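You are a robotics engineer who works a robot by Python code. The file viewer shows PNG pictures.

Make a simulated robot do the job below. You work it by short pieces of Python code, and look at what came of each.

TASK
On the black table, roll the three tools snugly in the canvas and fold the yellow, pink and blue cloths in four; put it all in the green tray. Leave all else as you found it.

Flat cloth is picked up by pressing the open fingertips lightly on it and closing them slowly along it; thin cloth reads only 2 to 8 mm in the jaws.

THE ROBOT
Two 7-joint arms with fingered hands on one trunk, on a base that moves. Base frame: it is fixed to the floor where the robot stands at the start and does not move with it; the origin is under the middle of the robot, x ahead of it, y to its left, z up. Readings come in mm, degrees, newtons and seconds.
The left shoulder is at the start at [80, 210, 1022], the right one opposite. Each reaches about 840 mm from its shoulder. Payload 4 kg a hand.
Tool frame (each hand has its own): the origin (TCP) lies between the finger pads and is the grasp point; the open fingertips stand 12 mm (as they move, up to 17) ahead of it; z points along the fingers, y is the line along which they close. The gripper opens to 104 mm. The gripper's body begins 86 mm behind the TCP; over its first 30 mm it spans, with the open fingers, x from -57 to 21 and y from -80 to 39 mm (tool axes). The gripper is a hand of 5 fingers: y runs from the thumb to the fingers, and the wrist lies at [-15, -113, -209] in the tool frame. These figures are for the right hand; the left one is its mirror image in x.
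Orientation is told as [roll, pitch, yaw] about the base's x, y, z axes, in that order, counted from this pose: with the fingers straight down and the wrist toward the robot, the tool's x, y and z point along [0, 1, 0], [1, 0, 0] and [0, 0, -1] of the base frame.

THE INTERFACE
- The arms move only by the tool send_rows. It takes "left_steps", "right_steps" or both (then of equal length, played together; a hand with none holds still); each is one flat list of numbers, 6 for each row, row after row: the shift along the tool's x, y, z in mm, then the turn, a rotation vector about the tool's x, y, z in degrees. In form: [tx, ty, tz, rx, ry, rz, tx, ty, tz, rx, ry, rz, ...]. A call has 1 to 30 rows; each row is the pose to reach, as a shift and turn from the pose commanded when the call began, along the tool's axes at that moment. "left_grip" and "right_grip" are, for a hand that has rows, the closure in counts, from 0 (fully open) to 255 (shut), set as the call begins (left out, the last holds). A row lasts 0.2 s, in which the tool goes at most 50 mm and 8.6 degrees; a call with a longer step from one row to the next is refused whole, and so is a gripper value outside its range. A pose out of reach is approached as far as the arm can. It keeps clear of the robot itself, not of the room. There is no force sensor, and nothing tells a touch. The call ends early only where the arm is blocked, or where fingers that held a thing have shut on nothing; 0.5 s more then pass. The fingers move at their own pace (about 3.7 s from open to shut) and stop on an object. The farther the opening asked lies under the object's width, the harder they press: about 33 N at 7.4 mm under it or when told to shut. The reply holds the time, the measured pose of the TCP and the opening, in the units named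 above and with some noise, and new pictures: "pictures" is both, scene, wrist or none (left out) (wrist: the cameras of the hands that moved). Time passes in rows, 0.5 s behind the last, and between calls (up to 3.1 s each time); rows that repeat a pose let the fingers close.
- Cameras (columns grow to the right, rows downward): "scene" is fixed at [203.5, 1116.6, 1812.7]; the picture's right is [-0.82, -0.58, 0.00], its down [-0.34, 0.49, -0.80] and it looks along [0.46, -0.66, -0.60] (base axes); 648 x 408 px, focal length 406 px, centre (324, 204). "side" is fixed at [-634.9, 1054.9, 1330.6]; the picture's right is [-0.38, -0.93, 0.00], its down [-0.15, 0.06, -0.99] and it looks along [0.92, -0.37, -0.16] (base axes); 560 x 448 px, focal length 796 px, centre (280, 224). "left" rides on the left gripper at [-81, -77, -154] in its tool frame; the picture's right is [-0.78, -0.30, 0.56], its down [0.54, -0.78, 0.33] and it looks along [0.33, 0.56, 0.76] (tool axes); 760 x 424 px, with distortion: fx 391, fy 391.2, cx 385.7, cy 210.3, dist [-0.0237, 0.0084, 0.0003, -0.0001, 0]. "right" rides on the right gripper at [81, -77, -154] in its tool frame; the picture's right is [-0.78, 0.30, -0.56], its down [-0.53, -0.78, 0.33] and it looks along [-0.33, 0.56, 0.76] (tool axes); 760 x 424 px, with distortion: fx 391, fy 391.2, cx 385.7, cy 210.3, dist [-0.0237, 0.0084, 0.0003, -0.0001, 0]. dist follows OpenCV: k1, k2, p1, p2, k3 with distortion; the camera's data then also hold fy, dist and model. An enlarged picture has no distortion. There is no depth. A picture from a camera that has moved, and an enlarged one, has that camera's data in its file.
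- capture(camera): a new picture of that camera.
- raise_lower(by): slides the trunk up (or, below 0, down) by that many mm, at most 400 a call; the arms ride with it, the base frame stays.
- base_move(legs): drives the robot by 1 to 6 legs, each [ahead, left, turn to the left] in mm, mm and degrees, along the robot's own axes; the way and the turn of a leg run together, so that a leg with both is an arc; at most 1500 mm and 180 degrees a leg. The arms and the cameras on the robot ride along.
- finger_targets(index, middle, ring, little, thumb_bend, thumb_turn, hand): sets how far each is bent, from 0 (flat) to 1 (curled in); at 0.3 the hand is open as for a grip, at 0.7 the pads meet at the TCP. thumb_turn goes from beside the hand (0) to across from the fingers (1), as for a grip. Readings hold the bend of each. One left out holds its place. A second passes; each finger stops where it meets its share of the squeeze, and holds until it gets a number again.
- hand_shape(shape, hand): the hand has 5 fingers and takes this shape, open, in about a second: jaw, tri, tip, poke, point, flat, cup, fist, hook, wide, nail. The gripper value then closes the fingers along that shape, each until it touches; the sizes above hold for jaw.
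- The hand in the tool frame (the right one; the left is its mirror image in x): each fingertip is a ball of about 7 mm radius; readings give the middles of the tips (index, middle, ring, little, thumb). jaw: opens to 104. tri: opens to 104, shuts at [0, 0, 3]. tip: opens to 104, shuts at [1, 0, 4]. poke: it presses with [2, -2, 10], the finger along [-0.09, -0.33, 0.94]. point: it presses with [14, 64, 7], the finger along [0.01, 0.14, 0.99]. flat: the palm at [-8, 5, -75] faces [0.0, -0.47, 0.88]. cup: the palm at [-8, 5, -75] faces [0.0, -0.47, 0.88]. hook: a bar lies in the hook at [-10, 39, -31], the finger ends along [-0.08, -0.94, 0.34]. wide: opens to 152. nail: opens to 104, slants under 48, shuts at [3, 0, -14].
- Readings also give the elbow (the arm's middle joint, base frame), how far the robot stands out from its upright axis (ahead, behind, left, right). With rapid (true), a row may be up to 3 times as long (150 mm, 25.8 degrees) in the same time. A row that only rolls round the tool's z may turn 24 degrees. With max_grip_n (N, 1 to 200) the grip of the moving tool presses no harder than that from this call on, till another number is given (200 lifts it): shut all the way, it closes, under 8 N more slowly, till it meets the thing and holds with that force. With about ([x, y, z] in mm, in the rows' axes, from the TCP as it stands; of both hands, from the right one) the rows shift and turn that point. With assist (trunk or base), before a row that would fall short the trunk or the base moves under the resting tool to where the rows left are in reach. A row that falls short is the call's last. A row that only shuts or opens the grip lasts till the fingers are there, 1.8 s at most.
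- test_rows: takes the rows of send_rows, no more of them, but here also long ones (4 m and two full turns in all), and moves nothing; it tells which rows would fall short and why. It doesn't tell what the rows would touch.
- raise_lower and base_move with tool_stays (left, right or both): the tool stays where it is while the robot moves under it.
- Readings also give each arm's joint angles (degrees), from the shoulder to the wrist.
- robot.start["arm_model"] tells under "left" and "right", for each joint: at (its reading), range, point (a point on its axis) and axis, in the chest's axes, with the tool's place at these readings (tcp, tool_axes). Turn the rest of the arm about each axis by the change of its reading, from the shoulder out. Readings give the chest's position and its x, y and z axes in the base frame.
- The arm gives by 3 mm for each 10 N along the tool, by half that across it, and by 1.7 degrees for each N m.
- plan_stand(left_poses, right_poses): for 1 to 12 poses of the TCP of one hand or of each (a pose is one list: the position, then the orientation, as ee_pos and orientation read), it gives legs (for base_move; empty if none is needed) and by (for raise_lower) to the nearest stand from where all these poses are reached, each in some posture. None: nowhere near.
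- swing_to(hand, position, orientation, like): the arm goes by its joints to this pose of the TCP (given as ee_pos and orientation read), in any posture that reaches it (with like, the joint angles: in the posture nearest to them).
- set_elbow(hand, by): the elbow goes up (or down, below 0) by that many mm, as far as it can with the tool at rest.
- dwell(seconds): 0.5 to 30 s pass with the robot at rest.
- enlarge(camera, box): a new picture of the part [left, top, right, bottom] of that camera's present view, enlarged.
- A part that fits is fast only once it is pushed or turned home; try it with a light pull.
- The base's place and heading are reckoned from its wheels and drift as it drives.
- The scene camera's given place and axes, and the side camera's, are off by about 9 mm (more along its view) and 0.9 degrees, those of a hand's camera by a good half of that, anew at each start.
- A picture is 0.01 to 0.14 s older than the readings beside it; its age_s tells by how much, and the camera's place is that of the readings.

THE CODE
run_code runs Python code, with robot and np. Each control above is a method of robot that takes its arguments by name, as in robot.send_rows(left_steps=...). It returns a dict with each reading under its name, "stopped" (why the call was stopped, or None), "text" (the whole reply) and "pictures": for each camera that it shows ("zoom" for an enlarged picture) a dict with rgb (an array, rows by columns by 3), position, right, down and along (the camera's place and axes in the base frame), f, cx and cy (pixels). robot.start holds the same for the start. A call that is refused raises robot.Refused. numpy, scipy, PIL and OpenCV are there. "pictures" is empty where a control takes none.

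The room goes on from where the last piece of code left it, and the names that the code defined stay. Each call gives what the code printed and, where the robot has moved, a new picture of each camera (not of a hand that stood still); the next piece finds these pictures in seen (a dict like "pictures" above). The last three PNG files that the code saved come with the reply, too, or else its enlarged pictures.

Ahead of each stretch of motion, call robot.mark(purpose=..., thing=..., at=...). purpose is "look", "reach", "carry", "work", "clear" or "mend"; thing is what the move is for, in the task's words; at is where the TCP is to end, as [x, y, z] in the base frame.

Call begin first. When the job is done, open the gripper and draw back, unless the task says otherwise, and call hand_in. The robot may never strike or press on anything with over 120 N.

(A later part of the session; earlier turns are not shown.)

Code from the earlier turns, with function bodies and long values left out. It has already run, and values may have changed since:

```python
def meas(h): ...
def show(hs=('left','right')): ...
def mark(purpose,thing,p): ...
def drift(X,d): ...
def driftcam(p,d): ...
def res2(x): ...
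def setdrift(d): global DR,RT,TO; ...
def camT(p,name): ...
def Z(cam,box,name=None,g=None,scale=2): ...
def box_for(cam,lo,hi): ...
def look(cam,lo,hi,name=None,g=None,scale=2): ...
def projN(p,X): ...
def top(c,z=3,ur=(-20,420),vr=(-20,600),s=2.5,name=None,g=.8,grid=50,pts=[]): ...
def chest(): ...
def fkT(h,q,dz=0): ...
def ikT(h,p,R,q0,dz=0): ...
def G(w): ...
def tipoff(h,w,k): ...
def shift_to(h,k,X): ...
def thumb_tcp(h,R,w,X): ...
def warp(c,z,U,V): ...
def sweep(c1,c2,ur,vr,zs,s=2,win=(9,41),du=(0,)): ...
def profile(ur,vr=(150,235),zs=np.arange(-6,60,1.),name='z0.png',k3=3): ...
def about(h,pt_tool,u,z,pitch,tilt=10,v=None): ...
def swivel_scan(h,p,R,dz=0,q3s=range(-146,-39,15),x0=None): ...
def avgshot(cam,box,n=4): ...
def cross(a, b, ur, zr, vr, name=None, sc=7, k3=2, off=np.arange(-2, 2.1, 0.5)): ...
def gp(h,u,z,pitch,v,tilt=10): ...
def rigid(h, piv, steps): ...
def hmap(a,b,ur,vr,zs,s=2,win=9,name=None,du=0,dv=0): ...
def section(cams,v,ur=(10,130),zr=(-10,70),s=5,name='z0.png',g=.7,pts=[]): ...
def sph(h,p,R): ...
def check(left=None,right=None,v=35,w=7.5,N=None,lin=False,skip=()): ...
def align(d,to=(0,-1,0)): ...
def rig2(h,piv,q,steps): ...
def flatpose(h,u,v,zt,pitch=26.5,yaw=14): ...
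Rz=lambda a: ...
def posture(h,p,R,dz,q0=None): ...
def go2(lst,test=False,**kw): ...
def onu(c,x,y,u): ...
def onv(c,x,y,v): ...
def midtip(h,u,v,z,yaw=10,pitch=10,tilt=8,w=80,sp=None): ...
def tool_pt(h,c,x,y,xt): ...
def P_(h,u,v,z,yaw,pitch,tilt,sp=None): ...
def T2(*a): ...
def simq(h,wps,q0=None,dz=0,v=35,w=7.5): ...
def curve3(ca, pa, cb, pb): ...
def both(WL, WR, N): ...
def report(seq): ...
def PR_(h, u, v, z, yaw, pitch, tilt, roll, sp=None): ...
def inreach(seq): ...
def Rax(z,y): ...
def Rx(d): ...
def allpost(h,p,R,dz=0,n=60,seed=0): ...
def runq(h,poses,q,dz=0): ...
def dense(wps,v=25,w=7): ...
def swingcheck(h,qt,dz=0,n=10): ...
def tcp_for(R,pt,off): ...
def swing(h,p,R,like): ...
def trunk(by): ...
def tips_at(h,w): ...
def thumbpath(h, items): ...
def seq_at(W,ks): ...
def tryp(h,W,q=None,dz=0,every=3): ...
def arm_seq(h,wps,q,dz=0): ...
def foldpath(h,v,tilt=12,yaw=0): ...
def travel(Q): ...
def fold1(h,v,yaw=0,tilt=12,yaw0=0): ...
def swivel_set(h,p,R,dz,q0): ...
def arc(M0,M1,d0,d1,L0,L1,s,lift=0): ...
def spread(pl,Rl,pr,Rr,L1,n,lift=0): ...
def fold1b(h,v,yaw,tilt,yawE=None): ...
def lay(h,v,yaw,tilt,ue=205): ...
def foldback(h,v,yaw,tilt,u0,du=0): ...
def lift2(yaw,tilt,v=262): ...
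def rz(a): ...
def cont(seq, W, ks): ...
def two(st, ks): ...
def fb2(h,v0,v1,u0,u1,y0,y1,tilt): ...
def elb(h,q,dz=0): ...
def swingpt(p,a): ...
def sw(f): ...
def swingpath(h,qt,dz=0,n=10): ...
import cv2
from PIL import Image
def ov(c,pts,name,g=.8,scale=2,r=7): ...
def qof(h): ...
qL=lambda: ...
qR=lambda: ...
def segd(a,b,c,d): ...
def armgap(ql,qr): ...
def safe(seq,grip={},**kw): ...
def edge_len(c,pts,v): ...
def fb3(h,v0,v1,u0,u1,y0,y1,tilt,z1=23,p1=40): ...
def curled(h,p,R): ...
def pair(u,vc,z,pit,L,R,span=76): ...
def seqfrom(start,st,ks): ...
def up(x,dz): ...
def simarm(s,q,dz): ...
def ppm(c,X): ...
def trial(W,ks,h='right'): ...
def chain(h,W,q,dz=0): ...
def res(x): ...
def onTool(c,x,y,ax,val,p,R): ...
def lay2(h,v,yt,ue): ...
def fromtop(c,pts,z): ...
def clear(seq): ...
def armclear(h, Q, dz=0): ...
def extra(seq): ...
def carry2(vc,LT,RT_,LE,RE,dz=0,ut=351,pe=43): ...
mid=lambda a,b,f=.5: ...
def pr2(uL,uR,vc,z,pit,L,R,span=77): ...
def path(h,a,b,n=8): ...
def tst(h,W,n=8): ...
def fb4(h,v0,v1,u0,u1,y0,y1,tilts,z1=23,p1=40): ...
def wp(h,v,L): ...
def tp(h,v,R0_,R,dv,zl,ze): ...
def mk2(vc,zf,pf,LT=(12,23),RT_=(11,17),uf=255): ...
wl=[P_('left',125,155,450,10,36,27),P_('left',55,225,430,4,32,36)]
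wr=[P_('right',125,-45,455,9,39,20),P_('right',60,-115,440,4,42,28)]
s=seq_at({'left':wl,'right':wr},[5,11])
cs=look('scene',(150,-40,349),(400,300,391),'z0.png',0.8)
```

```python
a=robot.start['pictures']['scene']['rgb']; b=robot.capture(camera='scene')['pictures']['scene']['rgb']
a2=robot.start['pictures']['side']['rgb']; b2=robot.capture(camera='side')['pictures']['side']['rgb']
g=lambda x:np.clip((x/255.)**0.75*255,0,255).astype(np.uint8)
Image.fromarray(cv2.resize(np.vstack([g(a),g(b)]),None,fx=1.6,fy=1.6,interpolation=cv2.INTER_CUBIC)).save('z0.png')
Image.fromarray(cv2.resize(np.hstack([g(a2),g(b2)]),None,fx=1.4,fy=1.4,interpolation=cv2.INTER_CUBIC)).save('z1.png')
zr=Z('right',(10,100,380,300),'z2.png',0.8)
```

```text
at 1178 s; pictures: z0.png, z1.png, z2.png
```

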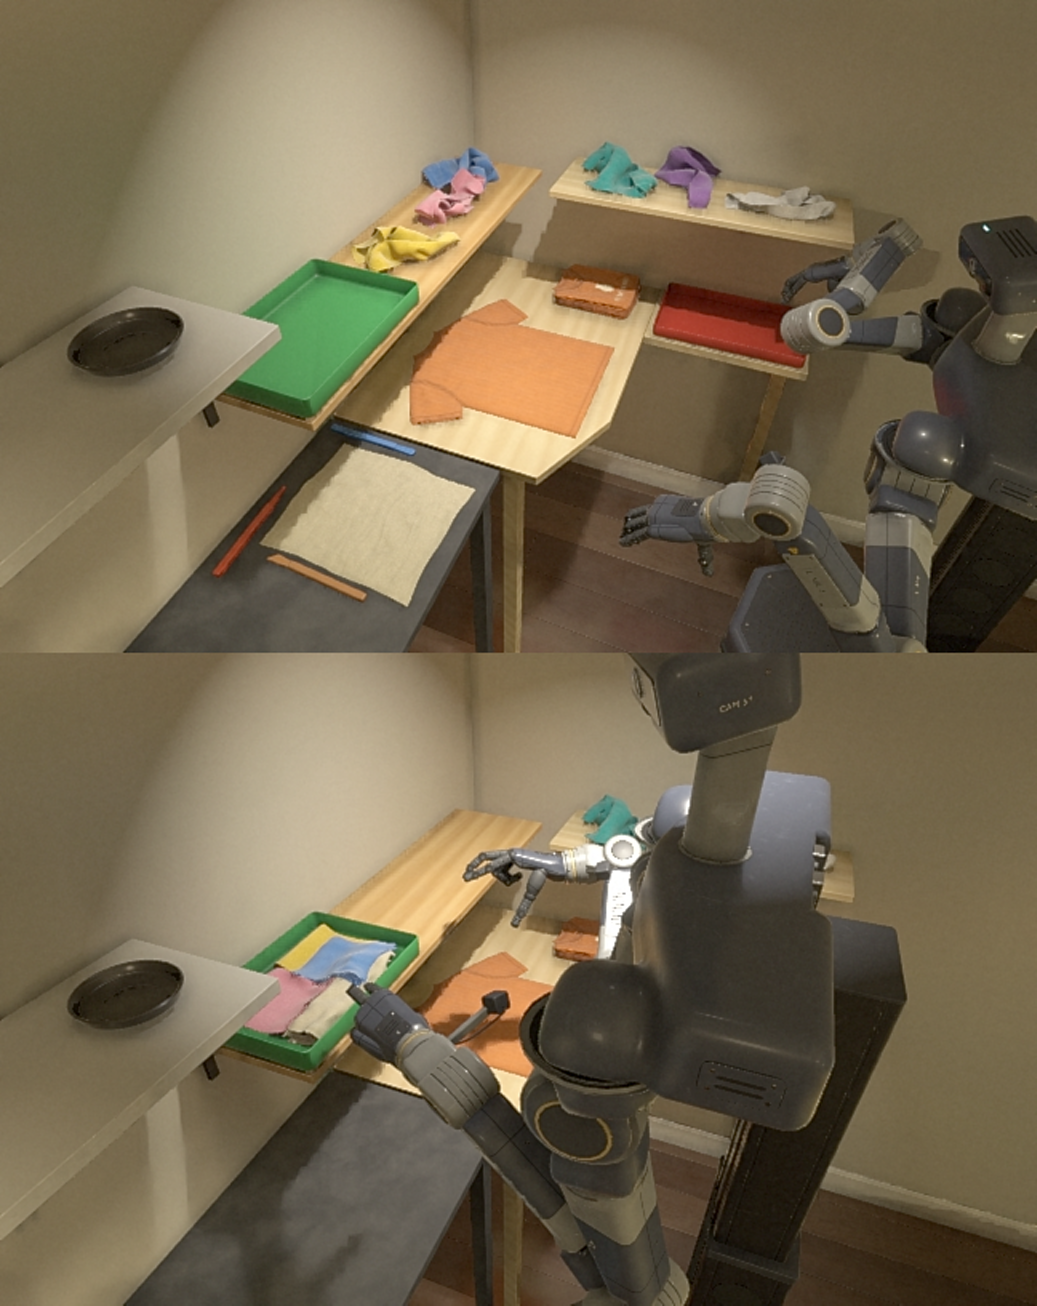

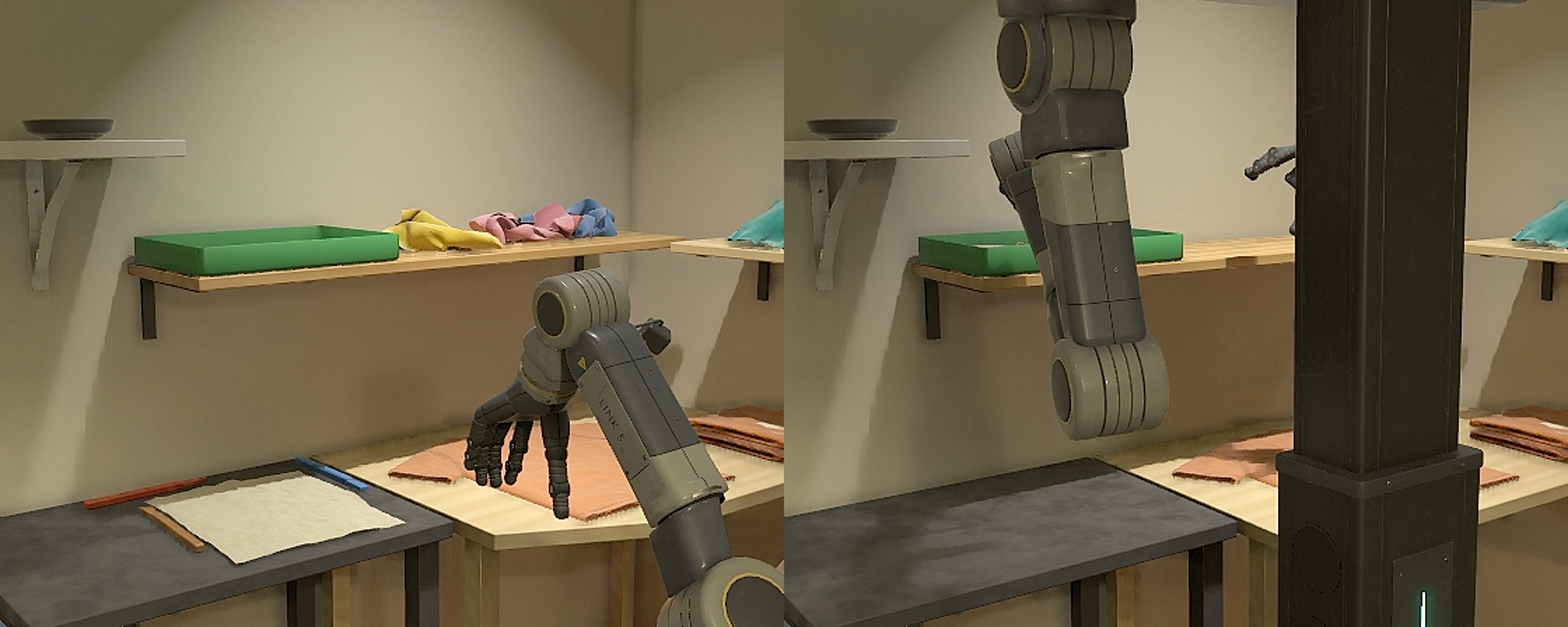

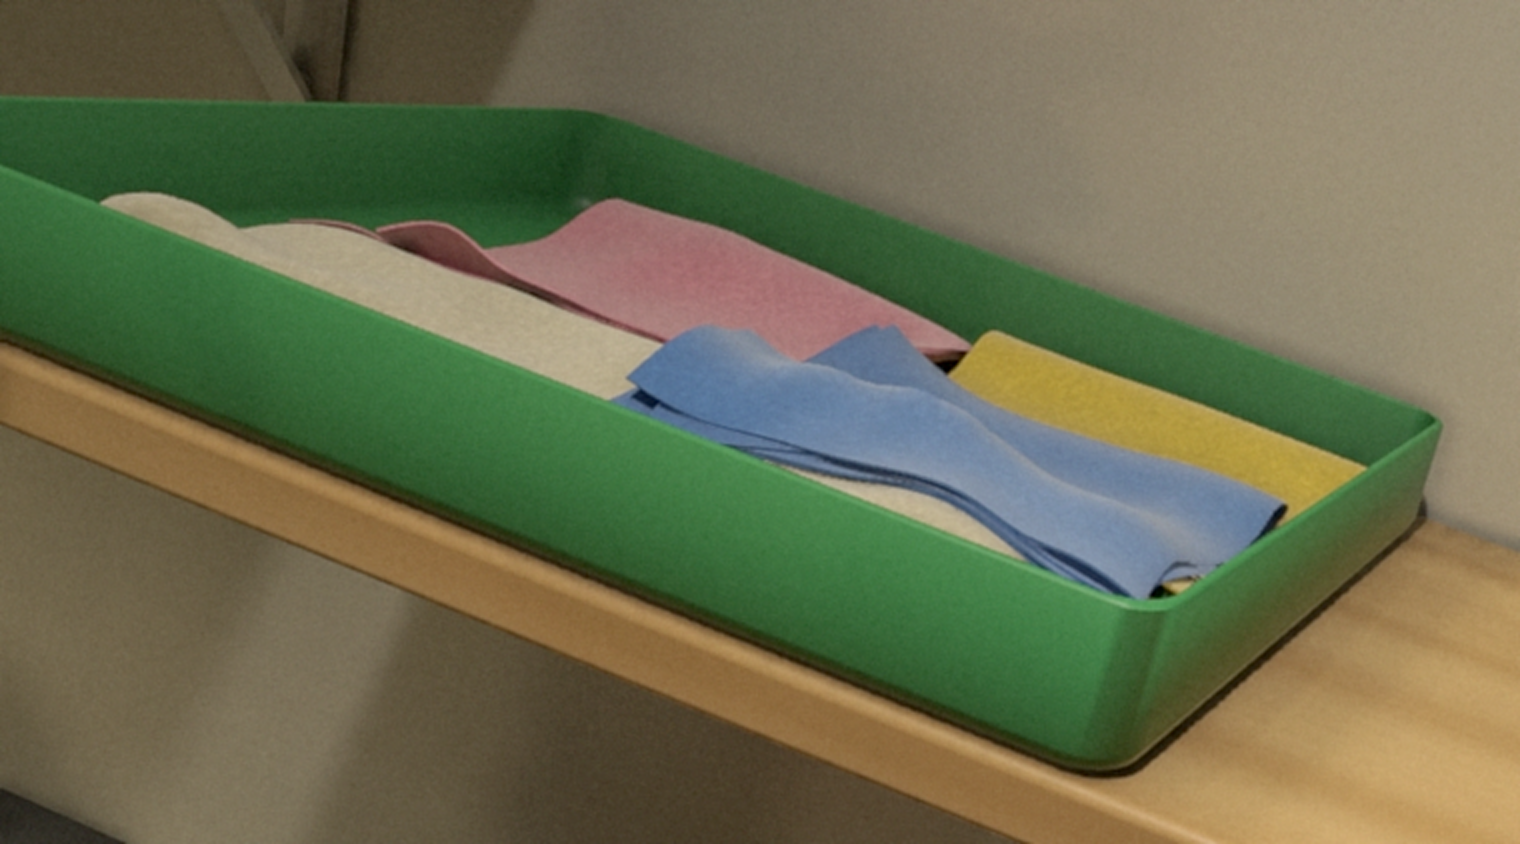

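Request:
hand_in()

```text
Handed in.
```

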